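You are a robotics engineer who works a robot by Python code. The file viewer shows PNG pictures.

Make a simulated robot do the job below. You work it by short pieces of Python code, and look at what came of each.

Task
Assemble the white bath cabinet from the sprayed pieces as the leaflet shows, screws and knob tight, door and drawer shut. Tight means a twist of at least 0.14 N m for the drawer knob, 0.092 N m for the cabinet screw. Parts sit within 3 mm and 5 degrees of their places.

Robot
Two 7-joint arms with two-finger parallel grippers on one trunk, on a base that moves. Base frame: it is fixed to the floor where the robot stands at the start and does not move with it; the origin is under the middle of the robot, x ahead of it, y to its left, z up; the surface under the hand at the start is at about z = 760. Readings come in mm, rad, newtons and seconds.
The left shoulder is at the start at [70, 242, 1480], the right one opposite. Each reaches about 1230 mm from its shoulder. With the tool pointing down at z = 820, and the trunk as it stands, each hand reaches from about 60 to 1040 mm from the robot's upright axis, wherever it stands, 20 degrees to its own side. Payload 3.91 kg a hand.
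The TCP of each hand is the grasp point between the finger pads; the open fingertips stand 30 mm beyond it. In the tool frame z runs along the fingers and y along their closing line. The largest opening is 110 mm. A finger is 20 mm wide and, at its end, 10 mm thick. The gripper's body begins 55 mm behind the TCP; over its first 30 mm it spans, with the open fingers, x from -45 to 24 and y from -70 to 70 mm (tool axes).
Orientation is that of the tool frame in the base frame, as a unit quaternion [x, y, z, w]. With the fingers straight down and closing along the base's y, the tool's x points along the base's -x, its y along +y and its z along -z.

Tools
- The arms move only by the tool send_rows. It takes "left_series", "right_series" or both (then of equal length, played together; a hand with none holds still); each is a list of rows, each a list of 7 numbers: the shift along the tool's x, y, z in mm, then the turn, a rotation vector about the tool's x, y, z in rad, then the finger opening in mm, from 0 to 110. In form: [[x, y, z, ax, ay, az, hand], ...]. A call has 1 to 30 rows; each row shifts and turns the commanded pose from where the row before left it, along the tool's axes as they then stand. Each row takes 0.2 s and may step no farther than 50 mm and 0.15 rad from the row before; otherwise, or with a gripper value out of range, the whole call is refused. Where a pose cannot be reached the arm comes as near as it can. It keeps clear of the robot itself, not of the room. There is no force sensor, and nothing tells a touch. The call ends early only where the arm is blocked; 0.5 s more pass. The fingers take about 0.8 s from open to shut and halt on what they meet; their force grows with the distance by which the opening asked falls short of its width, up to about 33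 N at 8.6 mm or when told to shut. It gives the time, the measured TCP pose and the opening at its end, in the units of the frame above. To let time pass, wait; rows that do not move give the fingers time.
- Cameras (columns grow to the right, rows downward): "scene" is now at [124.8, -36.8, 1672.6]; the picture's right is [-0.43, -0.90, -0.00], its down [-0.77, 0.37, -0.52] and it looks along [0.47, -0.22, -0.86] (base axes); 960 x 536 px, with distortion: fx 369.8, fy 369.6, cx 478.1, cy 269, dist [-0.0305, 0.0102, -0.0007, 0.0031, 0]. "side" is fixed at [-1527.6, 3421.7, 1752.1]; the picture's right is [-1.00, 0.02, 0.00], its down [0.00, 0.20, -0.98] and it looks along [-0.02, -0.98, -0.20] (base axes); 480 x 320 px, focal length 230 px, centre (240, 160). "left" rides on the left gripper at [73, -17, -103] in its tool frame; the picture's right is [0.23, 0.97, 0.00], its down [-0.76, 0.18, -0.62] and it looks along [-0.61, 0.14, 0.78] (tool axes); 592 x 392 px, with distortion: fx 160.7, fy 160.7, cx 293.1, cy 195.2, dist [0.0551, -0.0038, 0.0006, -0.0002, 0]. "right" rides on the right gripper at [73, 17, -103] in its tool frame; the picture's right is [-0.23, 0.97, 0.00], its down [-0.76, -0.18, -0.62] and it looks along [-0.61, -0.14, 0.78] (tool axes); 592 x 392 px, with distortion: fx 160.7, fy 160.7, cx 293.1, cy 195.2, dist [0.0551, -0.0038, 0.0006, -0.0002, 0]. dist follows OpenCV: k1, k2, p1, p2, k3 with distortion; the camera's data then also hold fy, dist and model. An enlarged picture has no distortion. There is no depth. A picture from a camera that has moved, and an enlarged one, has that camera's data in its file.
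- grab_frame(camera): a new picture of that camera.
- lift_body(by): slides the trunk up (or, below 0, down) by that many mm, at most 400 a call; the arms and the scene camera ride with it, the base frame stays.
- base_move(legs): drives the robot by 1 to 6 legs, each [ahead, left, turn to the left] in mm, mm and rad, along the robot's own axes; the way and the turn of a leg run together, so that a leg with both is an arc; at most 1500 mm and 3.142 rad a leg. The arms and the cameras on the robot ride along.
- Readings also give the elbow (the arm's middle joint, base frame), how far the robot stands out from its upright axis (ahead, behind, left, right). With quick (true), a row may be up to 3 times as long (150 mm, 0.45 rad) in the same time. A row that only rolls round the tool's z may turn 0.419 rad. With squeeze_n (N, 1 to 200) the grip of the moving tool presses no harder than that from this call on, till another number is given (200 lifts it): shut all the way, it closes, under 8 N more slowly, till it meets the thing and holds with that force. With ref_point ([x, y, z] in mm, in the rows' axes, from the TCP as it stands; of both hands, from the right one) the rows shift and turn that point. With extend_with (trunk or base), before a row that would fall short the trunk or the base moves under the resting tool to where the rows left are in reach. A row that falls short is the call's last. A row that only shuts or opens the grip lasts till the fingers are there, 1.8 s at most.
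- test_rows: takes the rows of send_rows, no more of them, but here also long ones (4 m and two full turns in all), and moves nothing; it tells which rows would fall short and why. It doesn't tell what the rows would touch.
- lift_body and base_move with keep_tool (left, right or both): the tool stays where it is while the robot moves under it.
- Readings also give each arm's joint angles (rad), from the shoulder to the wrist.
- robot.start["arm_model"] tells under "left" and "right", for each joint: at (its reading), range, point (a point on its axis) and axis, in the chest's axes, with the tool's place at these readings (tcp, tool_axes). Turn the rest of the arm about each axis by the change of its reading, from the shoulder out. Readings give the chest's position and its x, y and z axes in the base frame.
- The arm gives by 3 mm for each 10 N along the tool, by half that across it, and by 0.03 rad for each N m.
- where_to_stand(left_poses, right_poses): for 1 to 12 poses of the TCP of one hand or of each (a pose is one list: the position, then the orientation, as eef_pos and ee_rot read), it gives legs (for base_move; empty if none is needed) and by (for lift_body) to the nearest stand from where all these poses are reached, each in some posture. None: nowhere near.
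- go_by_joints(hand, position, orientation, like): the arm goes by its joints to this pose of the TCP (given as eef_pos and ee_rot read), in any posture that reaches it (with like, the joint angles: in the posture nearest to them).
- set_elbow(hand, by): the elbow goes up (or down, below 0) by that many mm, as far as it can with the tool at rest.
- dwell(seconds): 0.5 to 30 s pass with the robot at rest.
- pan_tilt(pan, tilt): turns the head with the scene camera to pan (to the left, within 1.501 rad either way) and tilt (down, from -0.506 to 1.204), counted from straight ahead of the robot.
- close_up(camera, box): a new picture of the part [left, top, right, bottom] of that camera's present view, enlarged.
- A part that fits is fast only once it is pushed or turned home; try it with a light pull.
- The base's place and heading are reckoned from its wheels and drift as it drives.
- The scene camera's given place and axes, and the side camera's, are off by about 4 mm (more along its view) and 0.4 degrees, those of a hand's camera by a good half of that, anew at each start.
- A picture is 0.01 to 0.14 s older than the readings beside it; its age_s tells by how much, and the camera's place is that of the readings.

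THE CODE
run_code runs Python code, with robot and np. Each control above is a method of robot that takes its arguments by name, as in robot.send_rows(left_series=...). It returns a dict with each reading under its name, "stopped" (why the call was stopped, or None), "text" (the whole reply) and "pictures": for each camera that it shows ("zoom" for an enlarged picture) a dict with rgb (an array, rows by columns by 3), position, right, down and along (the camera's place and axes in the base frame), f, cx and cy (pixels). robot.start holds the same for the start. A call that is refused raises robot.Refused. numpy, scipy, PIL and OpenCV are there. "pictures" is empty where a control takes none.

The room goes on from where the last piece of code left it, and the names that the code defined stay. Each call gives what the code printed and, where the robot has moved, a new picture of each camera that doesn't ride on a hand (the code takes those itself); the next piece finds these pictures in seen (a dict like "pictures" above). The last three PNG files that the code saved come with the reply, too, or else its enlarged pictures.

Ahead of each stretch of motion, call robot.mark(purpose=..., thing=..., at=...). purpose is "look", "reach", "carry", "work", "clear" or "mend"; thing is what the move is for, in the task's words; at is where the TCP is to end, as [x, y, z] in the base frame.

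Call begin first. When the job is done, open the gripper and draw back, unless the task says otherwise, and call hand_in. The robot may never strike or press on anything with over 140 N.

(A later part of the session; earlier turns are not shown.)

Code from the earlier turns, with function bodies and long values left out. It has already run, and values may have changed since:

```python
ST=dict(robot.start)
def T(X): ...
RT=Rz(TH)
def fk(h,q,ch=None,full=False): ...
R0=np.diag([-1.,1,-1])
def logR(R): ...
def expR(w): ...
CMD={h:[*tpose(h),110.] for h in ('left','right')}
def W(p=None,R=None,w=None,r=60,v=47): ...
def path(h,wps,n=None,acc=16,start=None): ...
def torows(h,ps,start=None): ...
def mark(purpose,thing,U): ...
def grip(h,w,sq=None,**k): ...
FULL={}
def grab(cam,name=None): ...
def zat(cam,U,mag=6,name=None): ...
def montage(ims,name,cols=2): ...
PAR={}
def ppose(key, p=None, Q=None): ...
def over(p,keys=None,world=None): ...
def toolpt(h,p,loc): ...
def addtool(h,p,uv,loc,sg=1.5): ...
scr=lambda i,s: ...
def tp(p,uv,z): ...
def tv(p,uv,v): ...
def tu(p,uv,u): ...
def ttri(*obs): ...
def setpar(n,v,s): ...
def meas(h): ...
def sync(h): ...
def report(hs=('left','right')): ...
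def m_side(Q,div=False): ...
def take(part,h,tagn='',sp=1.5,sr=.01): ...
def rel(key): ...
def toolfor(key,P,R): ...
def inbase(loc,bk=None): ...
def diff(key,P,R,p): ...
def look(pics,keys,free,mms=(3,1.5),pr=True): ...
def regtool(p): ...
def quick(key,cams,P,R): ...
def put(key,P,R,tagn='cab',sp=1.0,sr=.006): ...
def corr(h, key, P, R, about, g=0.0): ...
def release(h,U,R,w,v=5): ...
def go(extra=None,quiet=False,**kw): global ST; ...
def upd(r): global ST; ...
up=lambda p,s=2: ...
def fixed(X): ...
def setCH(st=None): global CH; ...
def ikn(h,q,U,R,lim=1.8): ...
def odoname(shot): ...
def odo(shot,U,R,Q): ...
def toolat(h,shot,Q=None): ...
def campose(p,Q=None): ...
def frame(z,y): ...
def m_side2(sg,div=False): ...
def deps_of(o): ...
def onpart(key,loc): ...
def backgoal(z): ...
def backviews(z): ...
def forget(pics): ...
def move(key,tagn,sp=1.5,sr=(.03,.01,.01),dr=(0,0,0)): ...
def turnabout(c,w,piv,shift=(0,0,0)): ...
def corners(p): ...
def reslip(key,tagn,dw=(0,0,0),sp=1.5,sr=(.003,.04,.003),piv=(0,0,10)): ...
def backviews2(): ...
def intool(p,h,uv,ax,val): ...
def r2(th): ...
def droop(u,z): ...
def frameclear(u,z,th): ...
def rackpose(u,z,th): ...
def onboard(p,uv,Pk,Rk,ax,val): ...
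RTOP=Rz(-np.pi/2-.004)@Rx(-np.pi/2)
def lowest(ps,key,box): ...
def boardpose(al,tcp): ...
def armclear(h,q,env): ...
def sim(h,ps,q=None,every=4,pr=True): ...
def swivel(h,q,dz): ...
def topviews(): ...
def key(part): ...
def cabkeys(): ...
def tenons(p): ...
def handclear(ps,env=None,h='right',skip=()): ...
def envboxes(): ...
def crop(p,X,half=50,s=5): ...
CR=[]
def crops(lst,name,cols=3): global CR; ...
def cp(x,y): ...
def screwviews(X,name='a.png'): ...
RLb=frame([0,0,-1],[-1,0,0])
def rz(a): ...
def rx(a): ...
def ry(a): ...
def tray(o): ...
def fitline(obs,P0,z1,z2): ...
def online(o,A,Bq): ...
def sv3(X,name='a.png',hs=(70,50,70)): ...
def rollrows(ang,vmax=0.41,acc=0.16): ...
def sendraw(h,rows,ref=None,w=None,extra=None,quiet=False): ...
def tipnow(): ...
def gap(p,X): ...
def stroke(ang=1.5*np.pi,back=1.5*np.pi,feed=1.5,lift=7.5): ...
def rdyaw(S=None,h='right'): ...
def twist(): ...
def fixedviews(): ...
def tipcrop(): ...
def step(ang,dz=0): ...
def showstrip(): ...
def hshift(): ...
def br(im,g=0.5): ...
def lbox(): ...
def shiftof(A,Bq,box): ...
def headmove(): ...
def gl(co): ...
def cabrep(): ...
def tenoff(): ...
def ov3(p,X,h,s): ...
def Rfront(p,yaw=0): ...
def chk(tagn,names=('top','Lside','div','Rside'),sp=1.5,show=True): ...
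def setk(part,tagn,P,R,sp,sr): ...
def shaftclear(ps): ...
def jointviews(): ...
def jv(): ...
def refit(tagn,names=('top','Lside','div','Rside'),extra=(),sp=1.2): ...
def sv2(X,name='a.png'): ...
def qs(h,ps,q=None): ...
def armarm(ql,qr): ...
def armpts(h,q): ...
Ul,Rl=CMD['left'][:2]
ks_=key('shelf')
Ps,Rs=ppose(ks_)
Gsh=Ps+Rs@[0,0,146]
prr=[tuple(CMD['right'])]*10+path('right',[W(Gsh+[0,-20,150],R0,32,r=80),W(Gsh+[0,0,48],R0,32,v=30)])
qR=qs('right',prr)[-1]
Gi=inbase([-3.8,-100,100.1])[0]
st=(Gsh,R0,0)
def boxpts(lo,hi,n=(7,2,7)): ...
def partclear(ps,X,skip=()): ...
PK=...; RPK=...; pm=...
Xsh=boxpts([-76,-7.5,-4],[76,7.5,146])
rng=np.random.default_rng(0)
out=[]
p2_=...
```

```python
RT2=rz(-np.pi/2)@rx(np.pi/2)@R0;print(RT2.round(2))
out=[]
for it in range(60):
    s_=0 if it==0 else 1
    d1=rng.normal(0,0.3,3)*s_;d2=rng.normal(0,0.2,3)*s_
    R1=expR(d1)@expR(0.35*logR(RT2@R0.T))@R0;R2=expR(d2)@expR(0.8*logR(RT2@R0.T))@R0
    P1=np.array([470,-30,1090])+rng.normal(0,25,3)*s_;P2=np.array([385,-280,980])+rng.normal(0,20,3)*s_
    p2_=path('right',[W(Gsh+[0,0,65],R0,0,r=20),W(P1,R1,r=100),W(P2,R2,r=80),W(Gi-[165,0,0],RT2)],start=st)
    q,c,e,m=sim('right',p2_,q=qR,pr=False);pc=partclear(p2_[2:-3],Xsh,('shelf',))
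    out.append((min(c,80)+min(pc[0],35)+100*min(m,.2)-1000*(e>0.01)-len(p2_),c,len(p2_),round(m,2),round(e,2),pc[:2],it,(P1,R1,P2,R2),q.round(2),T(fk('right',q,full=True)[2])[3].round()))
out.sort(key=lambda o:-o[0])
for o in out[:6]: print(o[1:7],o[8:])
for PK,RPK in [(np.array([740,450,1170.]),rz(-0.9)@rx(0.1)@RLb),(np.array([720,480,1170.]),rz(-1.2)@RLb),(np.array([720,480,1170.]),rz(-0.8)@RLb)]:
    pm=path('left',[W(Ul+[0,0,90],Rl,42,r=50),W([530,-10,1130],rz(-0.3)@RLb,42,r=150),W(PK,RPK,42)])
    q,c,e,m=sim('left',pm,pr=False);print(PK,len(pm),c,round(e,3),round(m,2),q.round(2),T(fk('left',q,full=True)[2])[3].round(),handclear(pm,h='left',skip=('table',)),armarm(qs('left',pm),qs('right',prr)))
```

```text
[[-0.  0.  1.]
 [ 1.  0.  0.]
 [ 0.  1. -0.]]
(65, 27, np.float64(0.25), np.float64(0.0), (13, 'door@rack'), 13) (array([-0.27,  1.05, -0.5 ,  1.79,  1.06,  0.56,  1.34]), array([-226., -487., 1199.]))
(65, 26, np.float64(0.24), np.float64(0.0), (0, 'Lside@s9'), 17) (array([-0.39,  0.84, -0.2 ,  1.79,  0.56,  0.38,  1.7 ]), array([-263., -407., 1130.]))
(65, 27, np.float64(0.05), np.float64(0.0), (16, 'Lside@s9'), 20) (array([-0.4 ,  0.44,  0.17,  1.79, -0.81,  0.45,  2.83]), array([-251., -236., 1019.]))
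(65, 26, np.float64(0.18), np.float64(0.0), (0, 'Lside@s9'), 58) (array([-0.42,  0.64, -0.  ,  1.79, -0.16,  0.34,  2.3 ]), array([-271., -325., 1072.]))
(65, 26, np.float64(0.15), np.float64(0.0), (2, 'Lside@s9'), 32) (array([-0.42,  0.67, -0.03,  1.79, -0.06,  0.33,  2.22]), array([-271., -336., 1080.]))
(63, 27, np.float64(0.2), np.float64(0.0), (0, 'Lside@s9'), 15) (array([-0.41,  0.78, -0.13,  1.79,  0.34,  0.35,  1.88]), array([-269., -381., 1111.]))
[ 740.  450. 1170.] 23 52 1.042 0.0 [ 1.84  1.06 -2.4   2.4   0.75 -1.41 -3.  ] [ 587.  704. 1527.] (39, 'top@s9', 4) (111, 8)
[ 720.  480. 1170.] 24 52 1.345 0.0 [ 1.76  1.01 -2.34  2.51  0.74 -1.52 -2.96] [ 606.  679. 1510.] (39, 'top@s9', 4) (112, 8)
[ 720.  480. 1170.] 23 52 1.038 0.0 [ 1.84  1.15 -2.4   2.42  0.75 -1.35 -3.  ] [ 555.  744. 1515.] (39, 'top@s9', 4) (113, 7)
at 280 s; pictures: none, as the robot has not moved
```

```python
def mk(x):
    R1=expR(x[0:3])@expR(0.3*logR(RTOP@R0.T))@R0;R2=expR(x[3:6])@expR(0.75*logR(RTOP@R0.T))@R0
    return path('right',[W(Gsh+[0,0,62],R0,0,r=18),W(np.array([470,-20,1060])+60*x[6:9],R1,r=110),W(np.array([385,-280,960])+60*x[9:12],R2,r=90),W(Gi-[168,0,0],RTOP)],start=st)
def score(x):
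    p2_=mk(x);q,c,e,m=sim('right',p2_,q=qR,pr=False);pc=partclear(p2_[3:-2],Xsh,('shelf',))
    return min(c,60)+min(pc[0],28)+150*min(m,.15)-1000*(e>0.01)-1.5*len(p2_),(c,len(p2_),round(m,2),round(e,2),pc,q.round(2))
xb=np.zeros(12);sb=score(xb);print(sb)
for it in range(110):
    x=xb+rng.normal(0,0.22,12)*(rng.random(12)<0.5);s_=score(x)
    if s_[0]>sb[0]: xb,sb=x,s_
print(xb.round(2),sb)
for PK,RPK in [(np.array([740,450,1170.]),rz(0.9)@RLb),(np.array([720,480,1170.]),rz(1.3)@RLb)]:
    pm=path('left',[W(Ul+[0,0,100],Rl,42,r=50),W([520,-10,1130],rz(0.3)@RLb,42,r=150),W(PK,RPK,42)])
    q,c,e,m=sim('left',pm,pr=False);print(PK,len(pm),c,round(e,3),round(m,2),q.round(2),T(fk('left',q,full=True)[2])[3].round(),handclear(pm,h='left',skip=('table',)),armarm(qs('left',pm),qs('right',prr)))
```

```text
(np.float64(2.265695391188501), (38, 24, np.float64(0.0), np.float64(0.0), (0, 'Lside@s9', 9), array([ 1.28,  1.09, -2.56,  1.79, -1.4 , -1.3 ,  1.18])))
[ 0.64  0.39  0.68  0.23  0.22  0.26 -0.59  0.7  -0.5  -0.76  0.56 -0.66] (np.float64(67.0), (60, 29, np.float64(0.15), np.float64(0.0), (29, 'div@s9', 23), array([ 0.42,  1.25, -1.44,  1.79, -1.68, -0.91,  1.17])))
[ 740.  450. 1170.] 23 52 0.001 0.19 [ 1.7   1.46 -1.94  2.08  1.46 -1.36 -2.81] [ 437.  843. 1477.] (42, 'top@s9', 4) (102, 8)
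[ 720.  480. 1170.] 25 52 0.001 0.21 [ 1.68  1.54 -1.92  2.12  1.45 -1.37 -2.45] [ 401.  862. 1472.] (42, 'top@s9', 4) (103, 8)
at 280 s; pictures: none, as the robot has not moved
```

```python
PK,RPK=np.array([720,480,1170.]),rz(1.15)@RLb
pm=path('left',[W(Ul+[0,0,100],Rl,42,r=50),W([515,-10,1130],rz(0.3)@RLb,42,r=150),W(PK,RPK,42)])
q,c,e,m=sim('left',pm,pr=False);print(len(pm),c,e,m,armarm(qs('left',pm),qs('right',prr)));assert e<0.01 and m>0.1
mark('reach','shelf',Gsh)
go(left=pm,right=prr)
ks_=move(key('shelf'),'rack2',sp=1.5,sr=(.02,.003,.015));kdo=move(key('door'),'rack2',sp=1.5,sr=(.02,.003,.015))
P_=[zat('scene',[650,-30,870],6),zat('right',[690,-5,900],2.5),zat('right',[600,-5,900],2.5),zat('scene',[556,-200,830],6)]
look(P_,[ks_,kdo,key('base')],[ks_,kdo],mms=(2,1));print(ppose(ks_)[0],1000*logR(ppose(ks_)[1]),PAR['d_shelf'])
montage([over(P_[0])[70:463,184:776],over(P_[1]),over(P_[2])],'a.png',3)
```

```text
24 52 0.0007394121724238094 0.20641482716818116 (104, 8)
t 286.1 rows 24
left at [ 724.6  478.6 1170.2] err [ 4.6 -1.4  0.2] mrad [ 2. -1. -5.] read-cam [-4.6  9.   0.5] w 41.6 q [ 1.63  1.55 -1.87  2.12  1.44 -1.36 -2.6 ] elb [ 391.  863. 1469.]
right at [648.7  -3.4 973.4] err [1.7 1.8 0.3] mrad [ 4.  1. -7.] read-cam [ 3.   8.2 -0.1] w 32.7 q [ 1.1   0.38 -1.58  1.71  1.1  -1.44  0.99] elb [ 347. -393. 1246.]
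n 476 median 0.2 >3: 0.0
[647.02  -5.5  779.14] [ 0.96 -0.29 -6.73] [151.26  14.83 149.76]
at 286 s; pictures: scene, side, a.png
```

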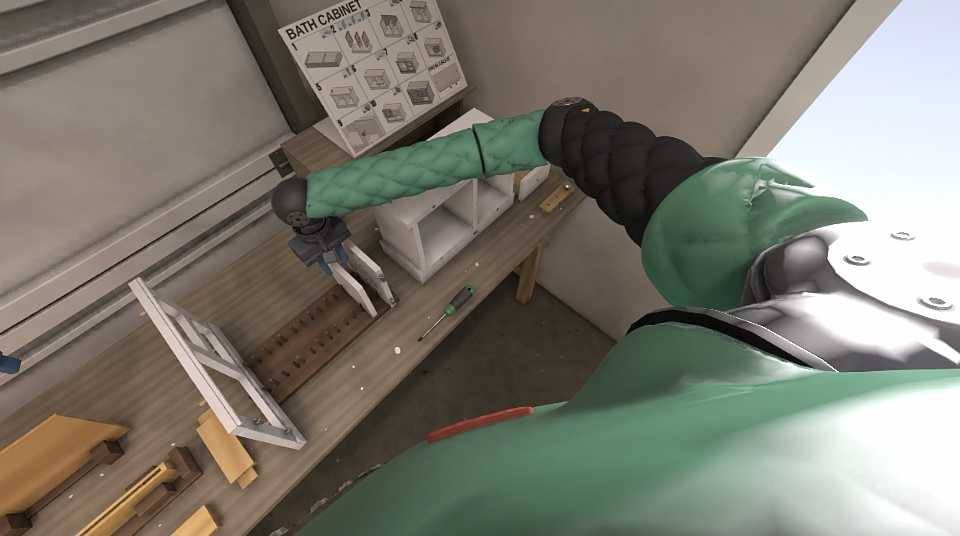

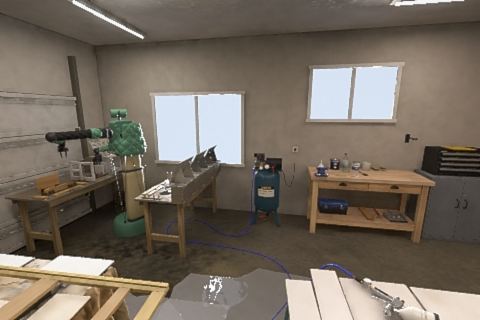

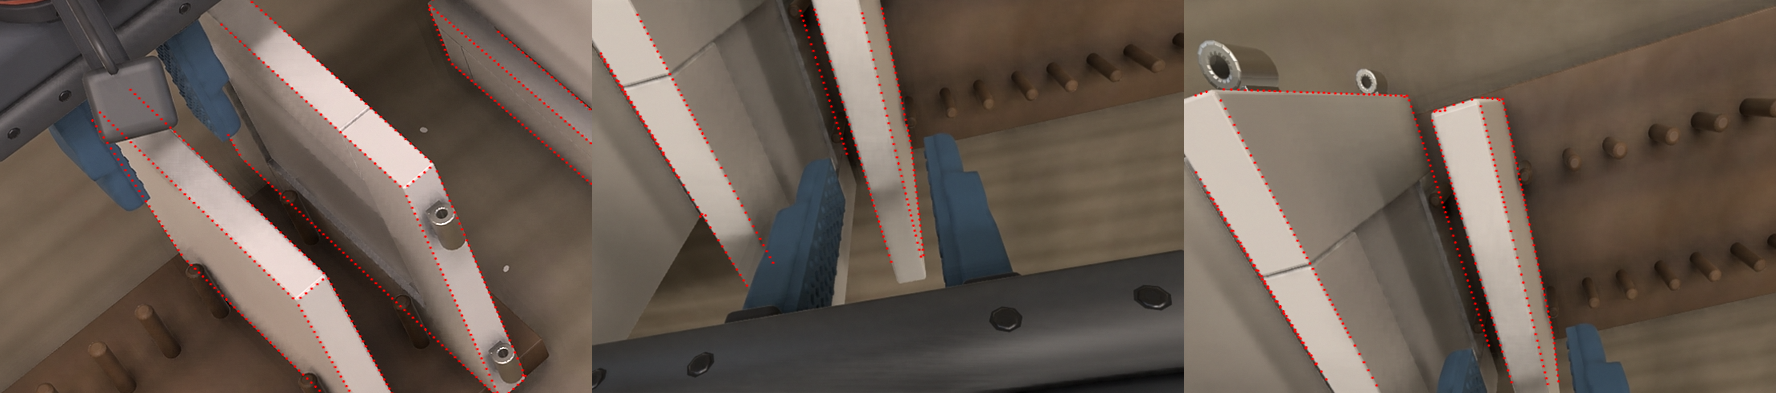

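```python
Ps,Rs=ppose(ks_);Gsh=Ps+Rs@[0,0,146];Rgs=Rs@R0
sync('right')
go(right=path('right',[W(Gsh,Rgs,27,v=22)]))
grip('right',0,sq=200)
ksh=take('shelf','right');print(rel(ksh))
U,R=sync('right');st=tuple(CMD['right']);qR=np.array(ST['right_joint angles'])
sb=score(xb);print(sb)
for it in range(50):
    x=xb+rng.normal(0,0.15,12)*(rng.random(12)<0.5);s_=score(x)
    if s_[0]>sb[0]: xb,sb=x,s_
p2_=mk(xb);print(xb.round(2),sb);sim('right',p2_,every=3);print(partclear(p2_[2:],Xsh,('shelf',)),handclear(p2_[2:]))
```

```text
t 287.7 rows 4
right at [647.1  -5.7 924.9] err [ 0.2 -0.1 -0.3] mrad [ 2. -3.  1.] read-cam [3.6 7.3 0.7] w 27.6 q [ 1.05  0.37 -1.6   1.66  1.06 -1.4   0.96] elb [ 337. -389. 1223.]
t 288.3 rows 1
right at [647.   -5.3 924. ] err [ 0.   0.4 -1.2] mrad [-5. -5.  2.] read-cam [ 2.7  7.8 -0.6] w 14.8 q [ 1.05  0.36 -1.61  1.66  1.05 -1.4   0.97] elb [ 340. -385. 1222.]
(array([  0.72,   0.32, 144.83]), array([[-1., -0., -0.],
       [-0.,  1., -0.],
       [ 0., -0., -1.]]))
(np.float64(67.0), (61, 29, np.float64(0.15), np.float64(0.0), (29, 'div@s9', 23), array([ 0.41,  1.25, -1.42,  1.79, -1.69, -0.91,  1.17])))
[ 0.64  0.39  0.68  0.23  0.22  0.26 -0.59  0.7  -0.5  -0.76  0.56 -0.66] (np.float64(67.0), (61, 29, np.float64(0.15), np.float64(0.0), (29, 'div@s9', 23), array([ 0.41,  1.25, -1.42,  1.79, -1.69, -0.91,  1.17])))
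2 [640.  -5. 988.] [ 1.1   0.41 -1.57  1.77  1.11 -1.46  0.98] elb [ 340. -408. 1249.] wr [ 630.   -5. 1185.] (108, 'fore-top@s9') 
5 [ 566.    5. 1004.] [ 1.07  0.53 -1.57  1.97  1.13 -1.32  0.72] elb [ 291. -453. 1249.] wr [ 550.  -28. 1197.] (122, 'fore-top@s9') 
8 [ 492.   14. 1019.] [ 1.04  0.64 -1.59  2.13  1.18 -1.18  0.42] elb [ 243. -488. 1250.] wr [ 481.  -50. 1203.] (146, 'fore-top@s9') 
11 [ 422.  -19. 1013.] [ 1.    0.8  -1.64  2.28  1.03 -1.05  0.16] elb [ 167. -533. 1262.] wr [ 393.  -93. 1193.] (112, 'upper-win') 
14 [392. -97. 981.] [ 0.9   0.99 -1.68  2.35  0.55 -0.94  0.16] elb [  64. -567. 1273.] wr [ 310. -148. 1155.] (73, 'upper-win') 
17 [ 364. -175.  949.] [ 0.71  1.15 -1.65  2.34 -0.01 -0.78  0.27] elb [ -39. -579. 1287.] wr [ 233. -204. 1098.] (61, 'upper-win') 
20 [ 346. -258.  923.] [ 0.49  1.25 -1.54  2.23 -0.69 -0.67  0.59] elb [-110. -577. 1301.] wr [ 178. -268. 1031.] (63, 'upper-win') 
23 [ 361. -349.  916.] [ 0.4   1.28 -1.45  2.06 -1.23 -0.71  0.9 ] elb [-129. -576. 1309.] wr [ 171. -348.  980.] (64, 'upper-win') 
26 [ 379. -437.  913.] [ 0.4   1.26 -1.43  1.85 -1.61 -0.86  1.13] elb [-124. -574. 1302.] wr [ 181. -432.  931.] (66, 'upper-win') 
28 [ 384. -458.  912.] [ 0.41  1.25 -1.42  1.79 -1.69 -0.91  1.17] elb [-120. -573. 1298.] wr [ 185. -454.  920.] (67, 'upper-win') 
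right min clearance (61, 'upper-win') max err 0.0 limit margin 0.15
(25, 'div@s9', 26) (36, 'door@rack2', 0)
at 288 s; pictures: scene, side
```

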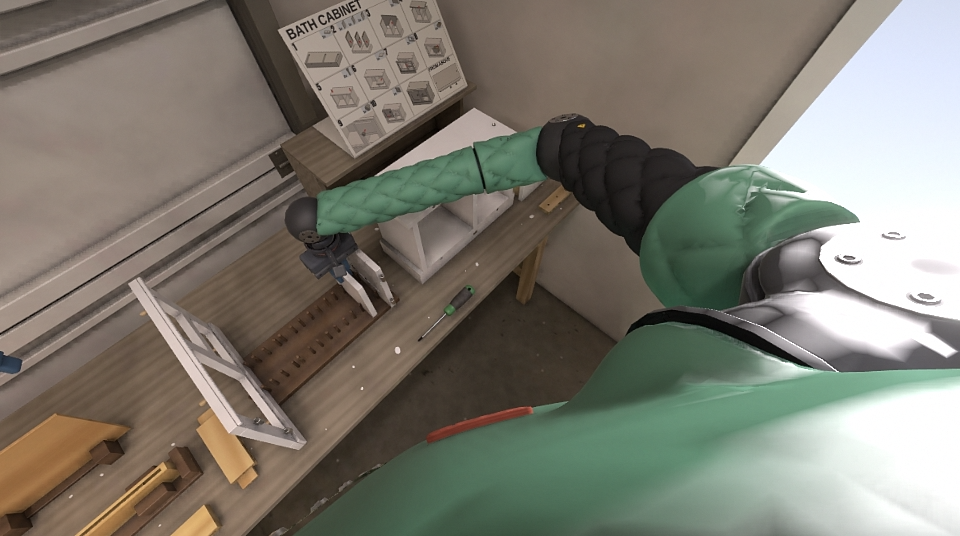

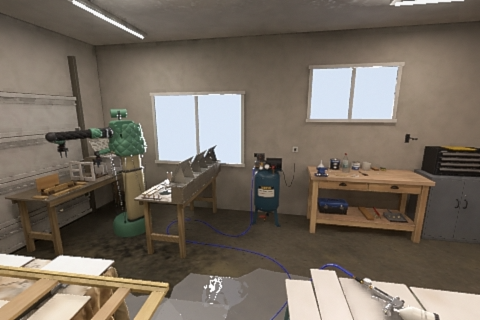

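```python
print('lowest',[round((Xsh@b[1].T+b[0])[:,2].min()) for b in p2_])
Rb_=ppose(key('base'))[1]
RSH=Rb_@np.array([[0,0,-1.],[1,0,0],[0,-1,0]]);print(np.linalg.det(RSH),(RSH@rel(ksh)[1].T).round(2))
PSH=inbase([150,-100,100.3])[0]
Ut,Rt=toolfor(ksh,PSH-Rb_@[162,0,0],RSH);print(Ut)
x=xb;R1=expR(x[0:3])@expR(0.3*logR(RTOP@R0.T))@R0;R2=expR(x[3:6])@expR(0.75*logR(RTOP@R0.T))@R0
p2_=path('right',[W(Gsh+[0,0,62],Rgs,0,r=18),W(np.array([470,-20,1060])+60*x[6:9],R1,r=110),W(np.array([385,-280,960])+60*x[9:12],R2,r=90),W(Ut-[10,0,0],Rt,r=8),W(Ut,Rt,v=15)])
q,c,e,m=sim('right',p2_,pr=False);tr=robot.test_rows(right_series=torows('right',p2_)[:30])['text'][:200];print(len(p2_),c,e,m,partclear(p2_[2:],Xsh,('shelf',)),tr)
assert c>40 and e<.01 and tr.startswith('every')
mark('carry','shelf',Gi)
go(right=p2_)
P_=[zat('scene',[520,-460,912],6),zat('scene',[450,-460,912],5),zat('right',[556,-390,912],4),zat('right',[556,-530,912],4),zat('right',[480,-460,912],1.6)]
ksh=reslip(ksh,'2',sp=1.0,sr=(.01,.01,.01))
look(P_,[ksh,key('base'),key('div'),key('Rside'),key('top')],[ksh],mms=(2,1));diff(ksh,PSH-Rb_@[162,0,0],RSH,P_[2])
montage([over(P_[0])[70:463,184:776],over(P_[1])[70:463,184:776],over(P_[2]),over(P_[3]),over(P_[4])],'a.png',3)
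```

```text
lowest [786, 810, 842, 845, 848, 851, 855, 858, 862, 864, 860, 849, 838, 828, 818, 811, 806, 803, 802, 805, 811, 821, 834, 849, 864, 880, 894, 902, 905]
0.9999999999999998 [[ 0.  0.  1.]
 [-1. -0.  0.]
 [ 0. -1.  0.]]
[ 398.73 -457.08  912.27]
30 61 0.00031920583894395107 0.15465971422891567 (10, 'Rside@s9', 27) every row is in reach
t 295.0 rows 30
right at [ 399.4 -457.6  912.4] err [ 0.7 -0.6  0.1] mrad [4. 0. 3.] read-cam [10.   4.2 -0.2] w 14.8 q [ 0.41  1.21 -1.37  1.75 -1.72 -0.85  1.19] elb [-111. -570. 1274.]
n 769 median 0.37 >3: 0.0
part - goal [-0.78  0.49 -0.87] mrad [-2.2 -0.7 -2. ]
at 295 s; pictures: scene, side, a.png
```

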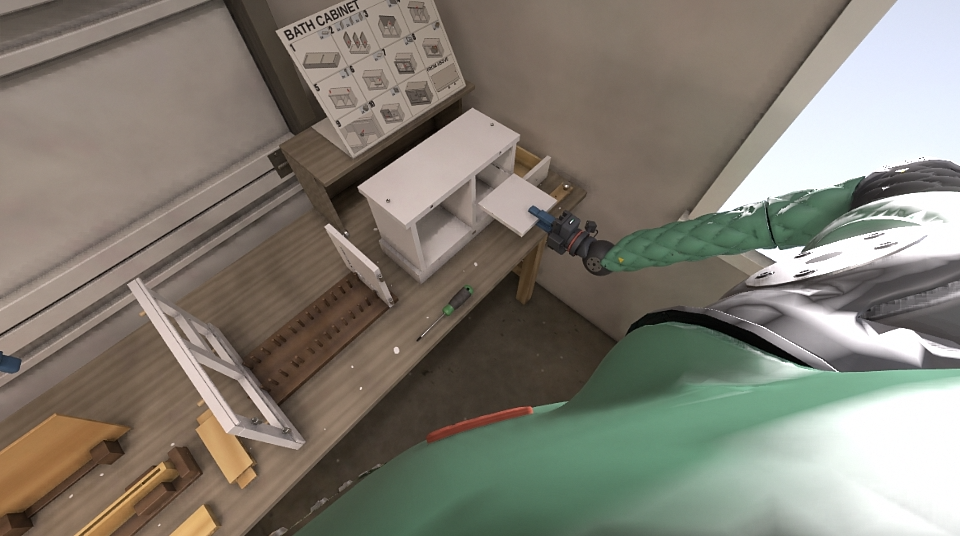

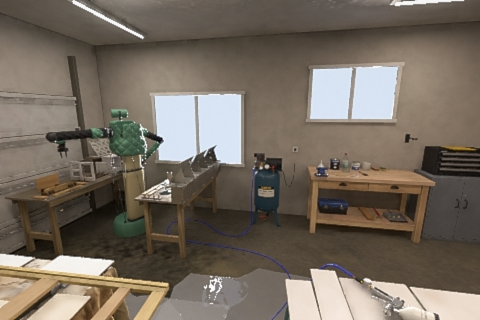

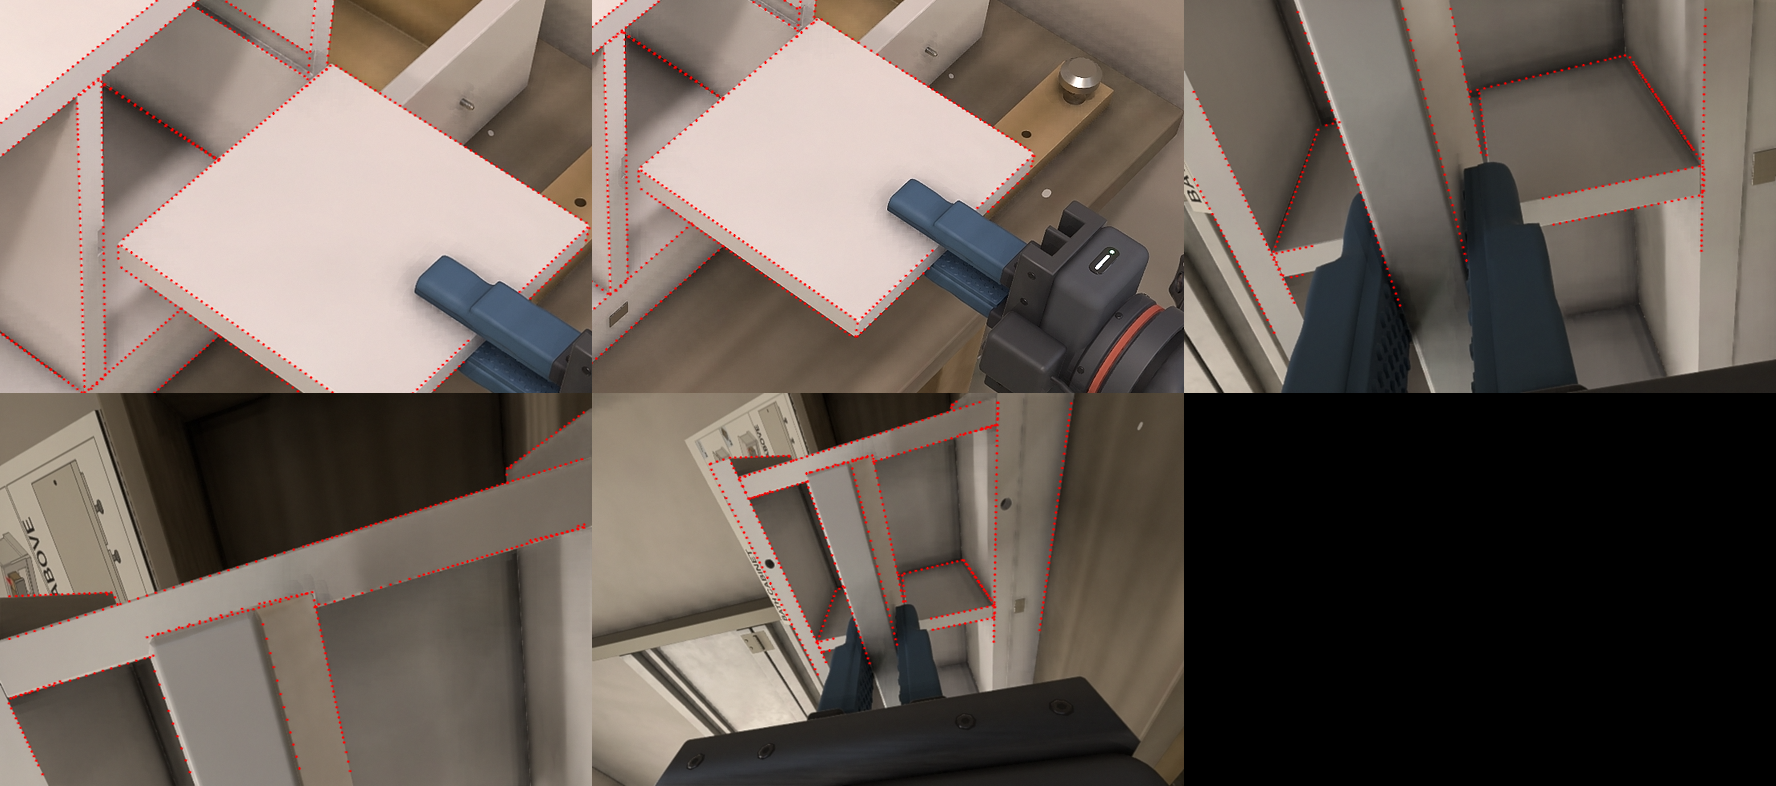

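```python
GL=inbase([0,-27.5,100.5])[0];GR=inbase([0,-172.5,100.5])[0]
def enh(im):
    x=im.astype(np.float32);lo,hi=np.percentile(x,[1,99.5]);return np.clip((x-lo)/(hi-lo)*255,0,255).astype(np.uint8)
def gv():
    global CR
    L_=[(zat('scene',GL,6),GL,50,6),(zat('scene',GR,6),GR,50,6),(zat('right',GR,6),GR,150,2)]
    o=[crop(*a_) for a_ in L_];CR=[b for a_,b in o]+[(600,600,3)];montage([enh(a_) for a_,b in o],'a.png',3)
gv()
```

```text
at 295 s; pictures: a.png
```

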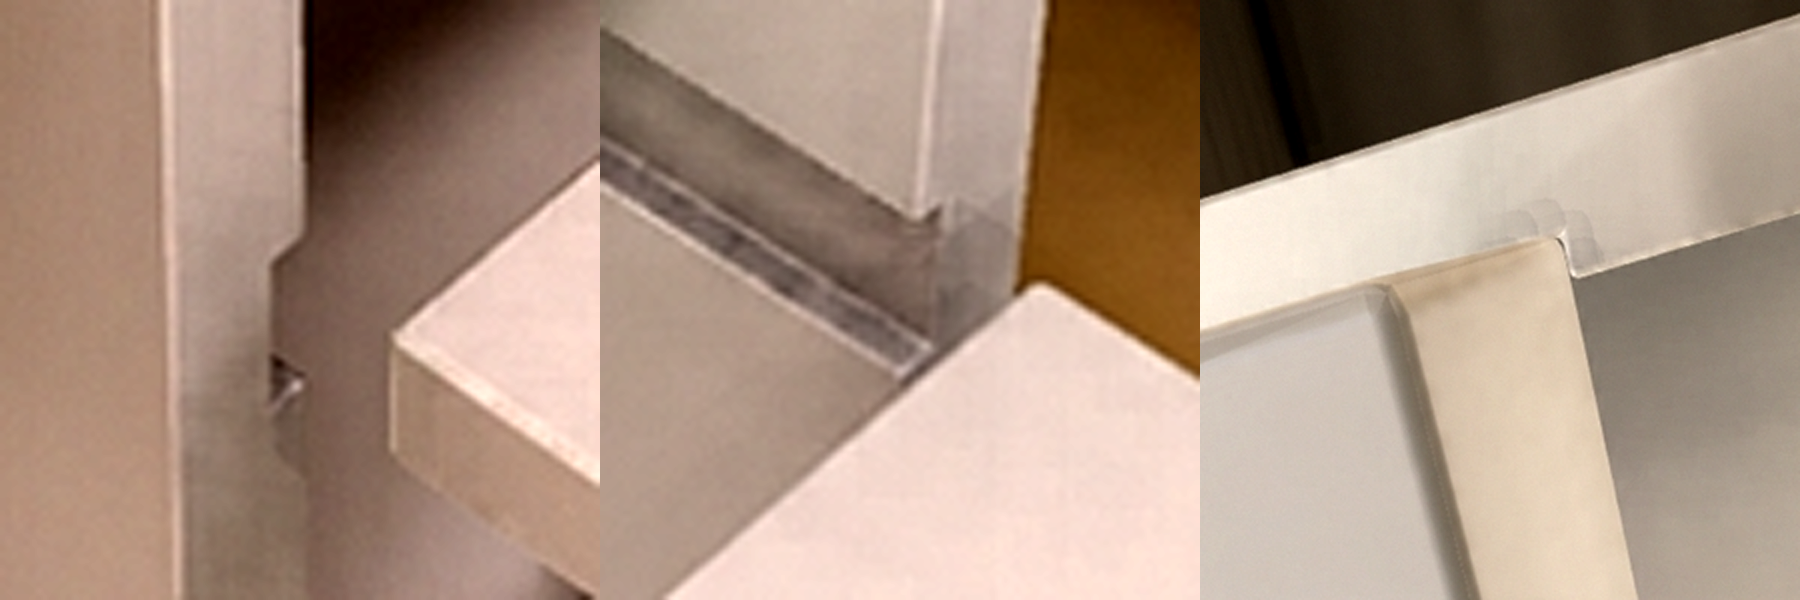

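```python
def inb(o,ax,val):
    Pb,Rb=ppose(key('base'));a,d=tray(o);a=(a-Pb)@Rb;d=d@Rb;return (a+d*(val-a[ax])/d[ax]).round(1)
def loc(X): Pb,Rb=ppose(key('base'));return ((np.array(X)-Pb)@Rb).round(1)
for nm,xy in [('Rcam groove low deep',(1565,232)),('Rcam groove low face',(1578,276)),('L top deep',(270,265)),('L top face',(303,238)),('L low deep',(271,412)),('L low face',(303,387)),('R top face',(920,220)),('R low face',(900,376)),('R low deep',(934,349))]: print(nm,inb(cp(*xy),0,-0.2))
Pp,Rp=ppose(ksh,FULL['right']);print('model corners',[loc(Pp+Rp@[sx*75.7,sy*7.4,0]) for sx in(-1,1) for sy in(-1,1)])
ul=loc(Pp)[0]
for nm,xy in [('Rcam shelf low right',(1559,239)),('L top',(393,337)),('L low',(392,455)),('R top',(1040,283))]: print(nm,inb(cp(*xy),0,ul))
print(loc(ttri(cp(1565,232),cp(934,349))[0]))
```

```text
Rcam groove low deep [  -0.2 -176.4   92.3]
Rcam groove low face [  -0.2 -172.6   91.9]
L top deep [ -0.2 -23.5 108.1]
L top face [ -0.2 -27.1 108.1]
L low deep [ -0.2 -23.4  91.7]
L low face [ -0.2 -27.   91.5]
R top face [  -0.2 -173.2  108.8]
R low face [  -0.2 -172.5   92.5]
R low deep [  -0.2 -176.8   92.3]
model corners [array([ -11.1, -176.5,  107.1]), array([ -11.1, -176.5,   92.3]), array([-11.2, -25.1, 107.4]), array([-11.2, -25.1,  92.6])]
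Rcam shelf low right [ -11.1 -176.    92.5]
L top [-11.1 -25.2 107. ]
L low [-11.1 -25.   93.8]
R top [ -11.1 -175.   107.9]
[  -0.3 -176.5   92.3]
at 295 s; pictures: none, as the robot has not moved
```

```python
PSH=inbase([150,-100,100.15])[0]
Un,Rn=corr('right',ksh,PSH-Rb_@[152,0,0],RSH,[0,0,0],g=1.0)
go(right=path('right',[W(Un,Rn,0,v=8)]))
def shchk():
    global P_
    P_=[zat('scene',[540,-460,912],6),zat('right',[556,-390,912],4),zat('right',[556,-530,912],4),zat('right',[520,-460,912],1.6)]
    look(P_,[ksh,key('base'),key('div'),key('Rside'),key('top')],[ksh],mms=(1.5,0.8),pr=False)
    Pp,Rp=ppose(ksh,P_[1]);print('leading edge centre',loc(Pp),'ends z',[loc(Pp+Rp@[sx*75.7,0,0])[2] for sx in(-1,1)],'mrad',(1000*logR(Rb_.T@Rp@RSH.T@Rb_)).round(1));return loc(Pp)
shchk();gv()
```

```text
t 295.8 rows 2
right at [ 408.9 -457.4  912.1] err [ 1.2 -0.   0.1] mrad [ 1. -0.  1.] read-cam [10.2  3.  -0.1] w 14.8 q [ 0.41  1.2  -1.36  1.75 -1.71 -0.84  1.18] elb [-106. -570. 1272.]
leading edge centre [  -1.7 -100.3  100. ] ends z [np.float64(100.0), np.float64(100.0)] mrad [-0.  -0.6 -0.5]
at 296 s; pictures: scene, side, a.png
```

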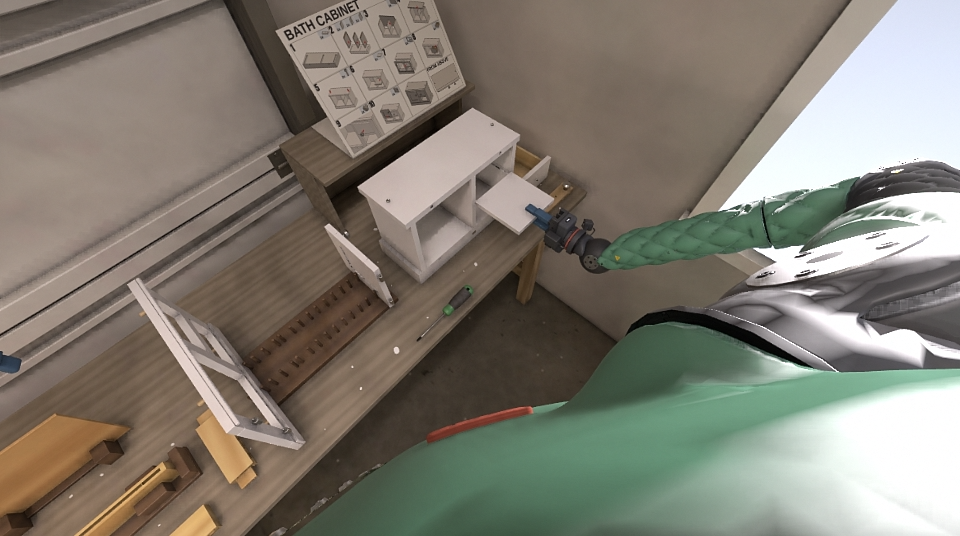

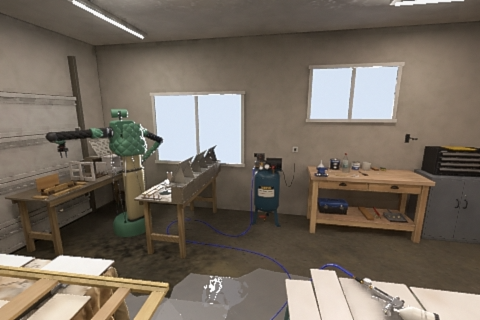

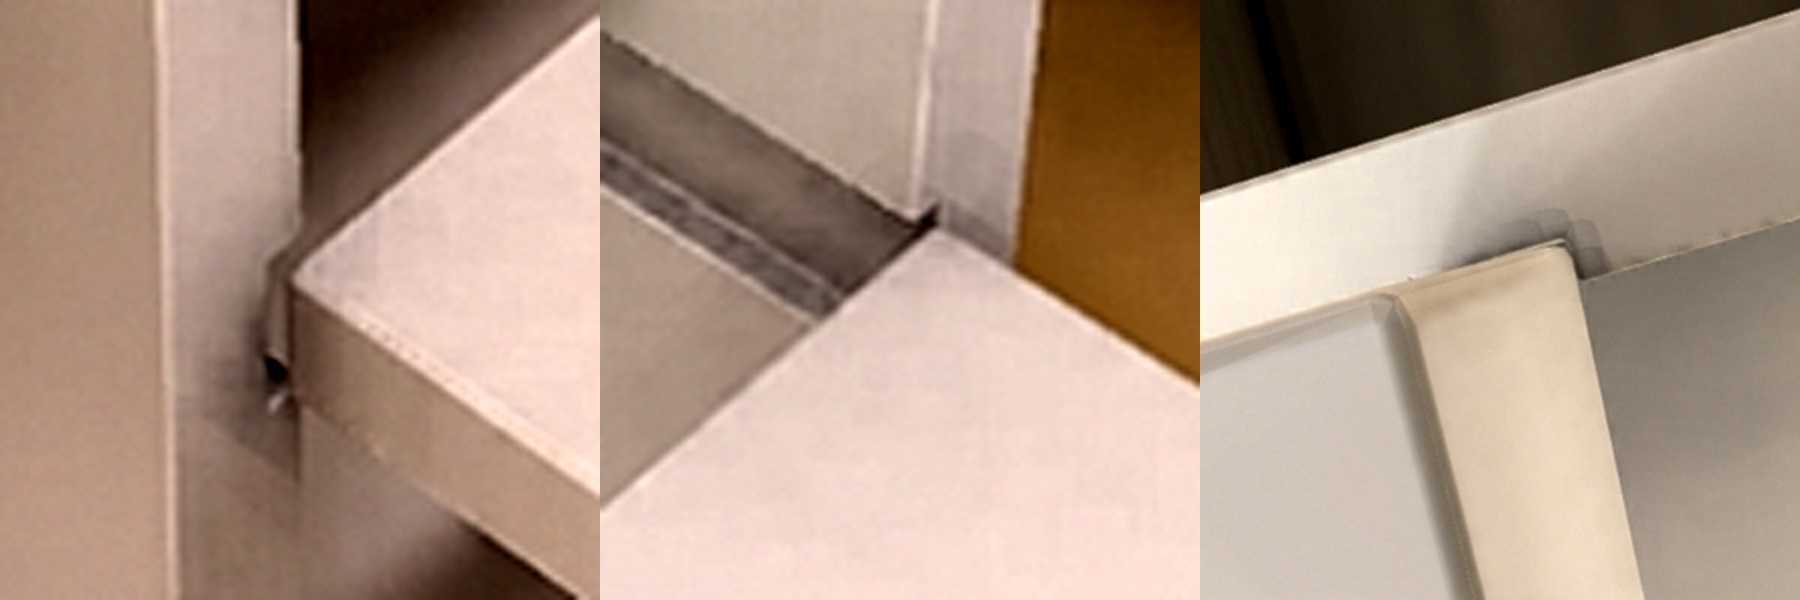

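```python
U,R=CMD['right'][:2]
go(right=path('right',[W(U+Rb_@[6.5,0.2,0.1],R,0,v=3)]))
l=shchk()
assert l[0]>2.8
U,R=CMD['right'][:2]
go(right=path('right',[W(U+Rb_@[65,0,0],R,0,v=18)]))
l=shchk();zat('scene',[540,-440,912],5,'a.png')
```

```text
t 296.7 rows 3
right at [ 415.3 -458.   912.5] err [ 1.1 -0.8  0.4] mrad [ 1. -1.  1.] read-cam [11.2  3.3  0.3] w 14.8 q [ 0.42  1.19 -1.36  1.74 -1.71 -0.83  1.18] elb [-105. -571. 1268.]
leading edge centre [   4.6 -100.4  100.3] ends z [np.float64(100.3), np.float64(100.3)] mrad [-0.4 -1.9 -0. ]
t 298.3 rows 5
right at [ 480.6 -458.2  912.1] err [ 1.3 -0.7 -0.1] mrad [ 3. -3.  0.] read-cam [11.   4.3 -0.4] w 14.8 q [ 0.47  1.11 -1.33  1.68 -1.69 -0.75  1.17] elb [ -68. -560. 1237.]
leading edge centre [  70.  -100.5  100.3] ends z [np.float64(100.2), np.float64(100.4)] mrad [ 1.  -4.2 -1.2]
at 298 s; pictures: scene, side, a.png
```

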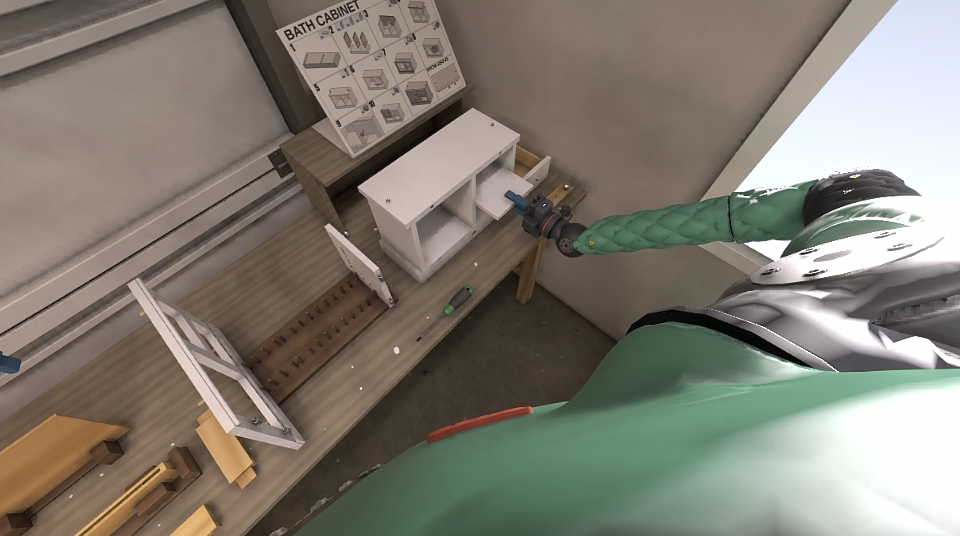

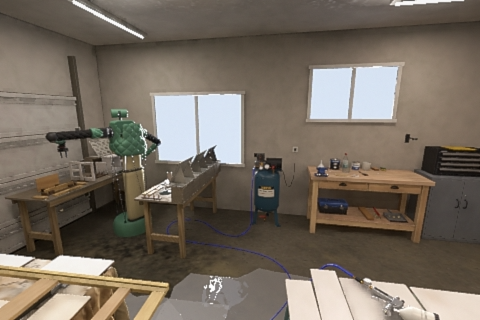

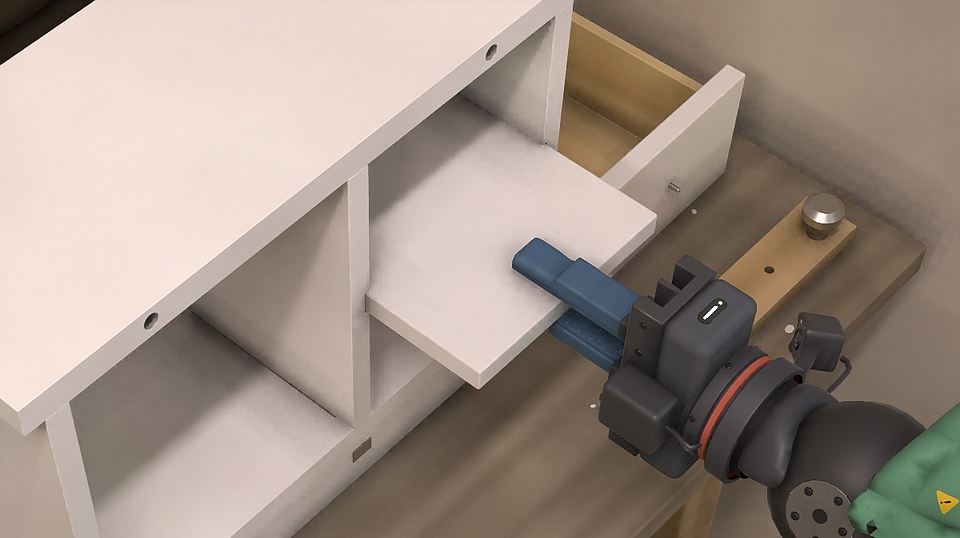

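```python
U,R=CMD['right'][:2]
go(right=path('right',[W(U+Rb_@[72,0.4,-0.1],R,0,v=20,r=3),W(U+Rb_@[80.8,0.4,-0.1],R,0,v=5)]))
l=shchk();Pp,Rp=ppose(ksh,P_[1]);print('front edge',loc(Pp+Rp@[0,0,149.8]));gv()
```

```text
t 299.9 rows 7
right at [ 559.6 -457.9  913.2] err [-0.5 -0.4  1.1] mrad [-0.  0. -0.] read-cam [10.5  6.4 -0. ] w 14.8 q [ 0.55  1.01 -1.32  1.57 -1.67 -0.66  1.17] elb [ -17. -548. 1211.]
leading edge centre [ 149.3 -100.   100.7] ends z [np.float64(100.8), np.float64(100.6)] mrad [-1.2 -0.4 -1.5]
front edge [ -0.5 -99.8 100.6]
at 300 s; pictures: scene, side, a.png
```

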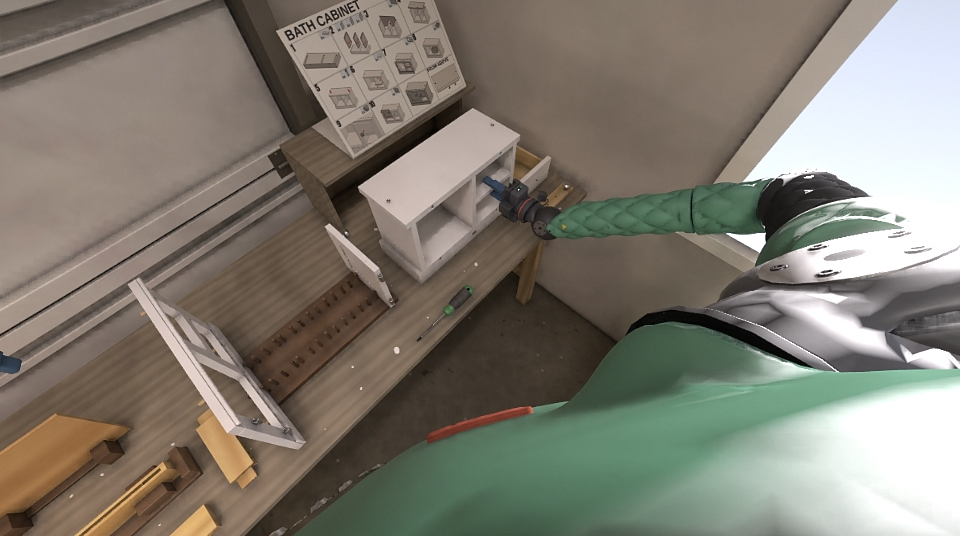

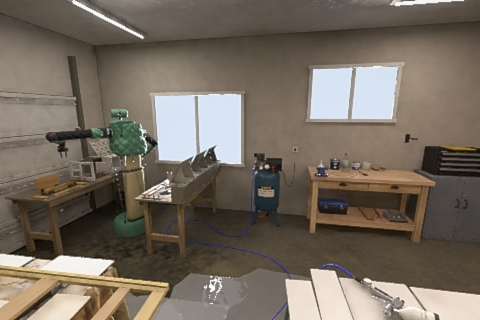

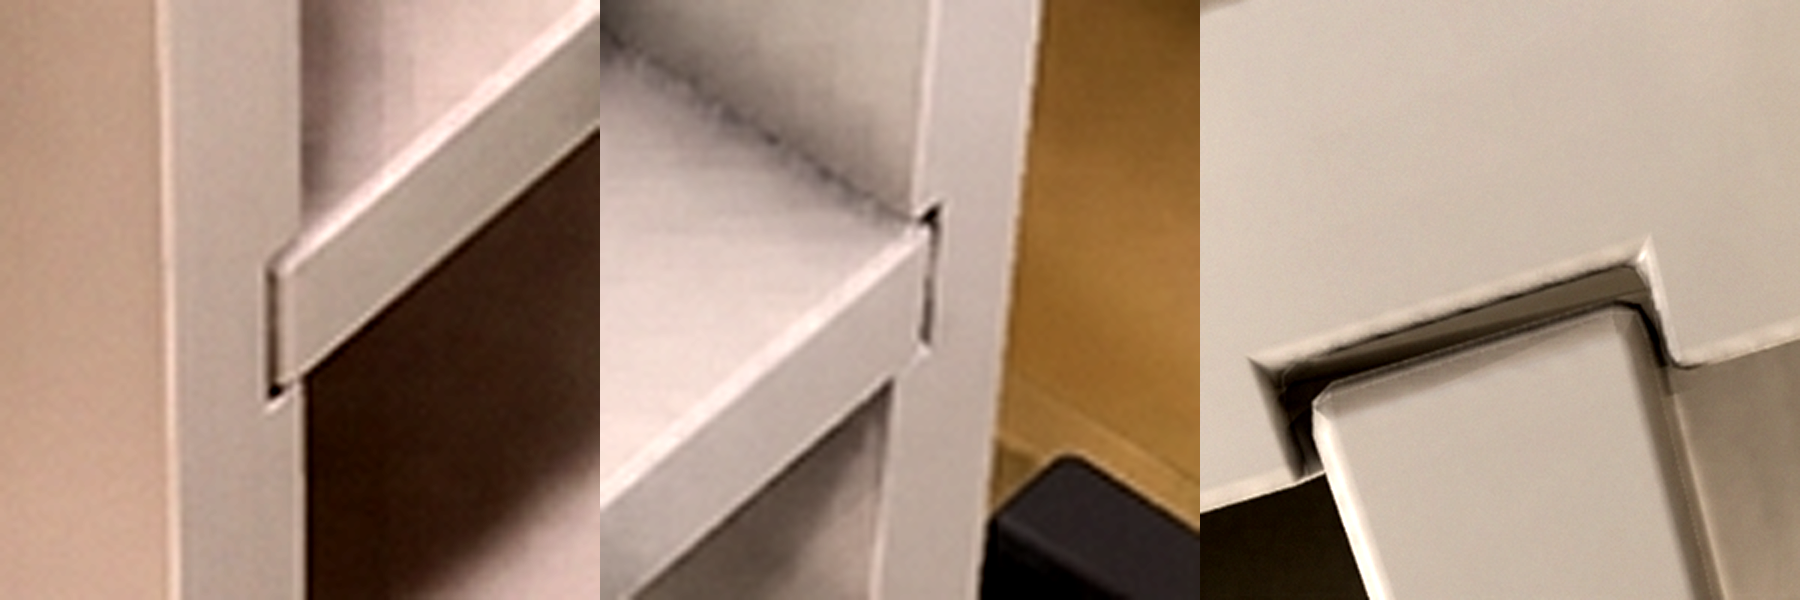

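```python
mark('clear','shelf',CMD['right'][0]-[60,0,0])
grip('right',30,quiet=True)
ksh=put(ksh,inbase([149.6,-100,99.7])[0],RSH,'cab')
kf=move(key('frame'),'rack3',sp=1.5,sr=(.02,.003,.01))
F1=zat('scene',[540,313,1000],5);F2=zat('scene',[760,313,960],5);F3=zat('scene',[540,313,830],5);F4=zat('scene',[760,313,830],5);F5=grab('left');F6=zat('left',[650,320,930],2.5)
look([F1,F2,F3,F4,F6,zat('scene',[556,-200,830],6)],[kf,key('base')],[kf],mms=(2,1));print(ppose(kf)[0],1000*logR(ppose(kf)[1]))
montage([over(F1),over(F2),over(F3),over(F4)],'a.png',2);montage([F5['rgb'],over(F6)],'b.png',2)
```

```text
n 291 median 0.36 >3: 0.0
[649.97 313.19 775.25] [10.14 -2.67 -0.64]
at 301 s; pictures: scene, side, a.png, b.png
```

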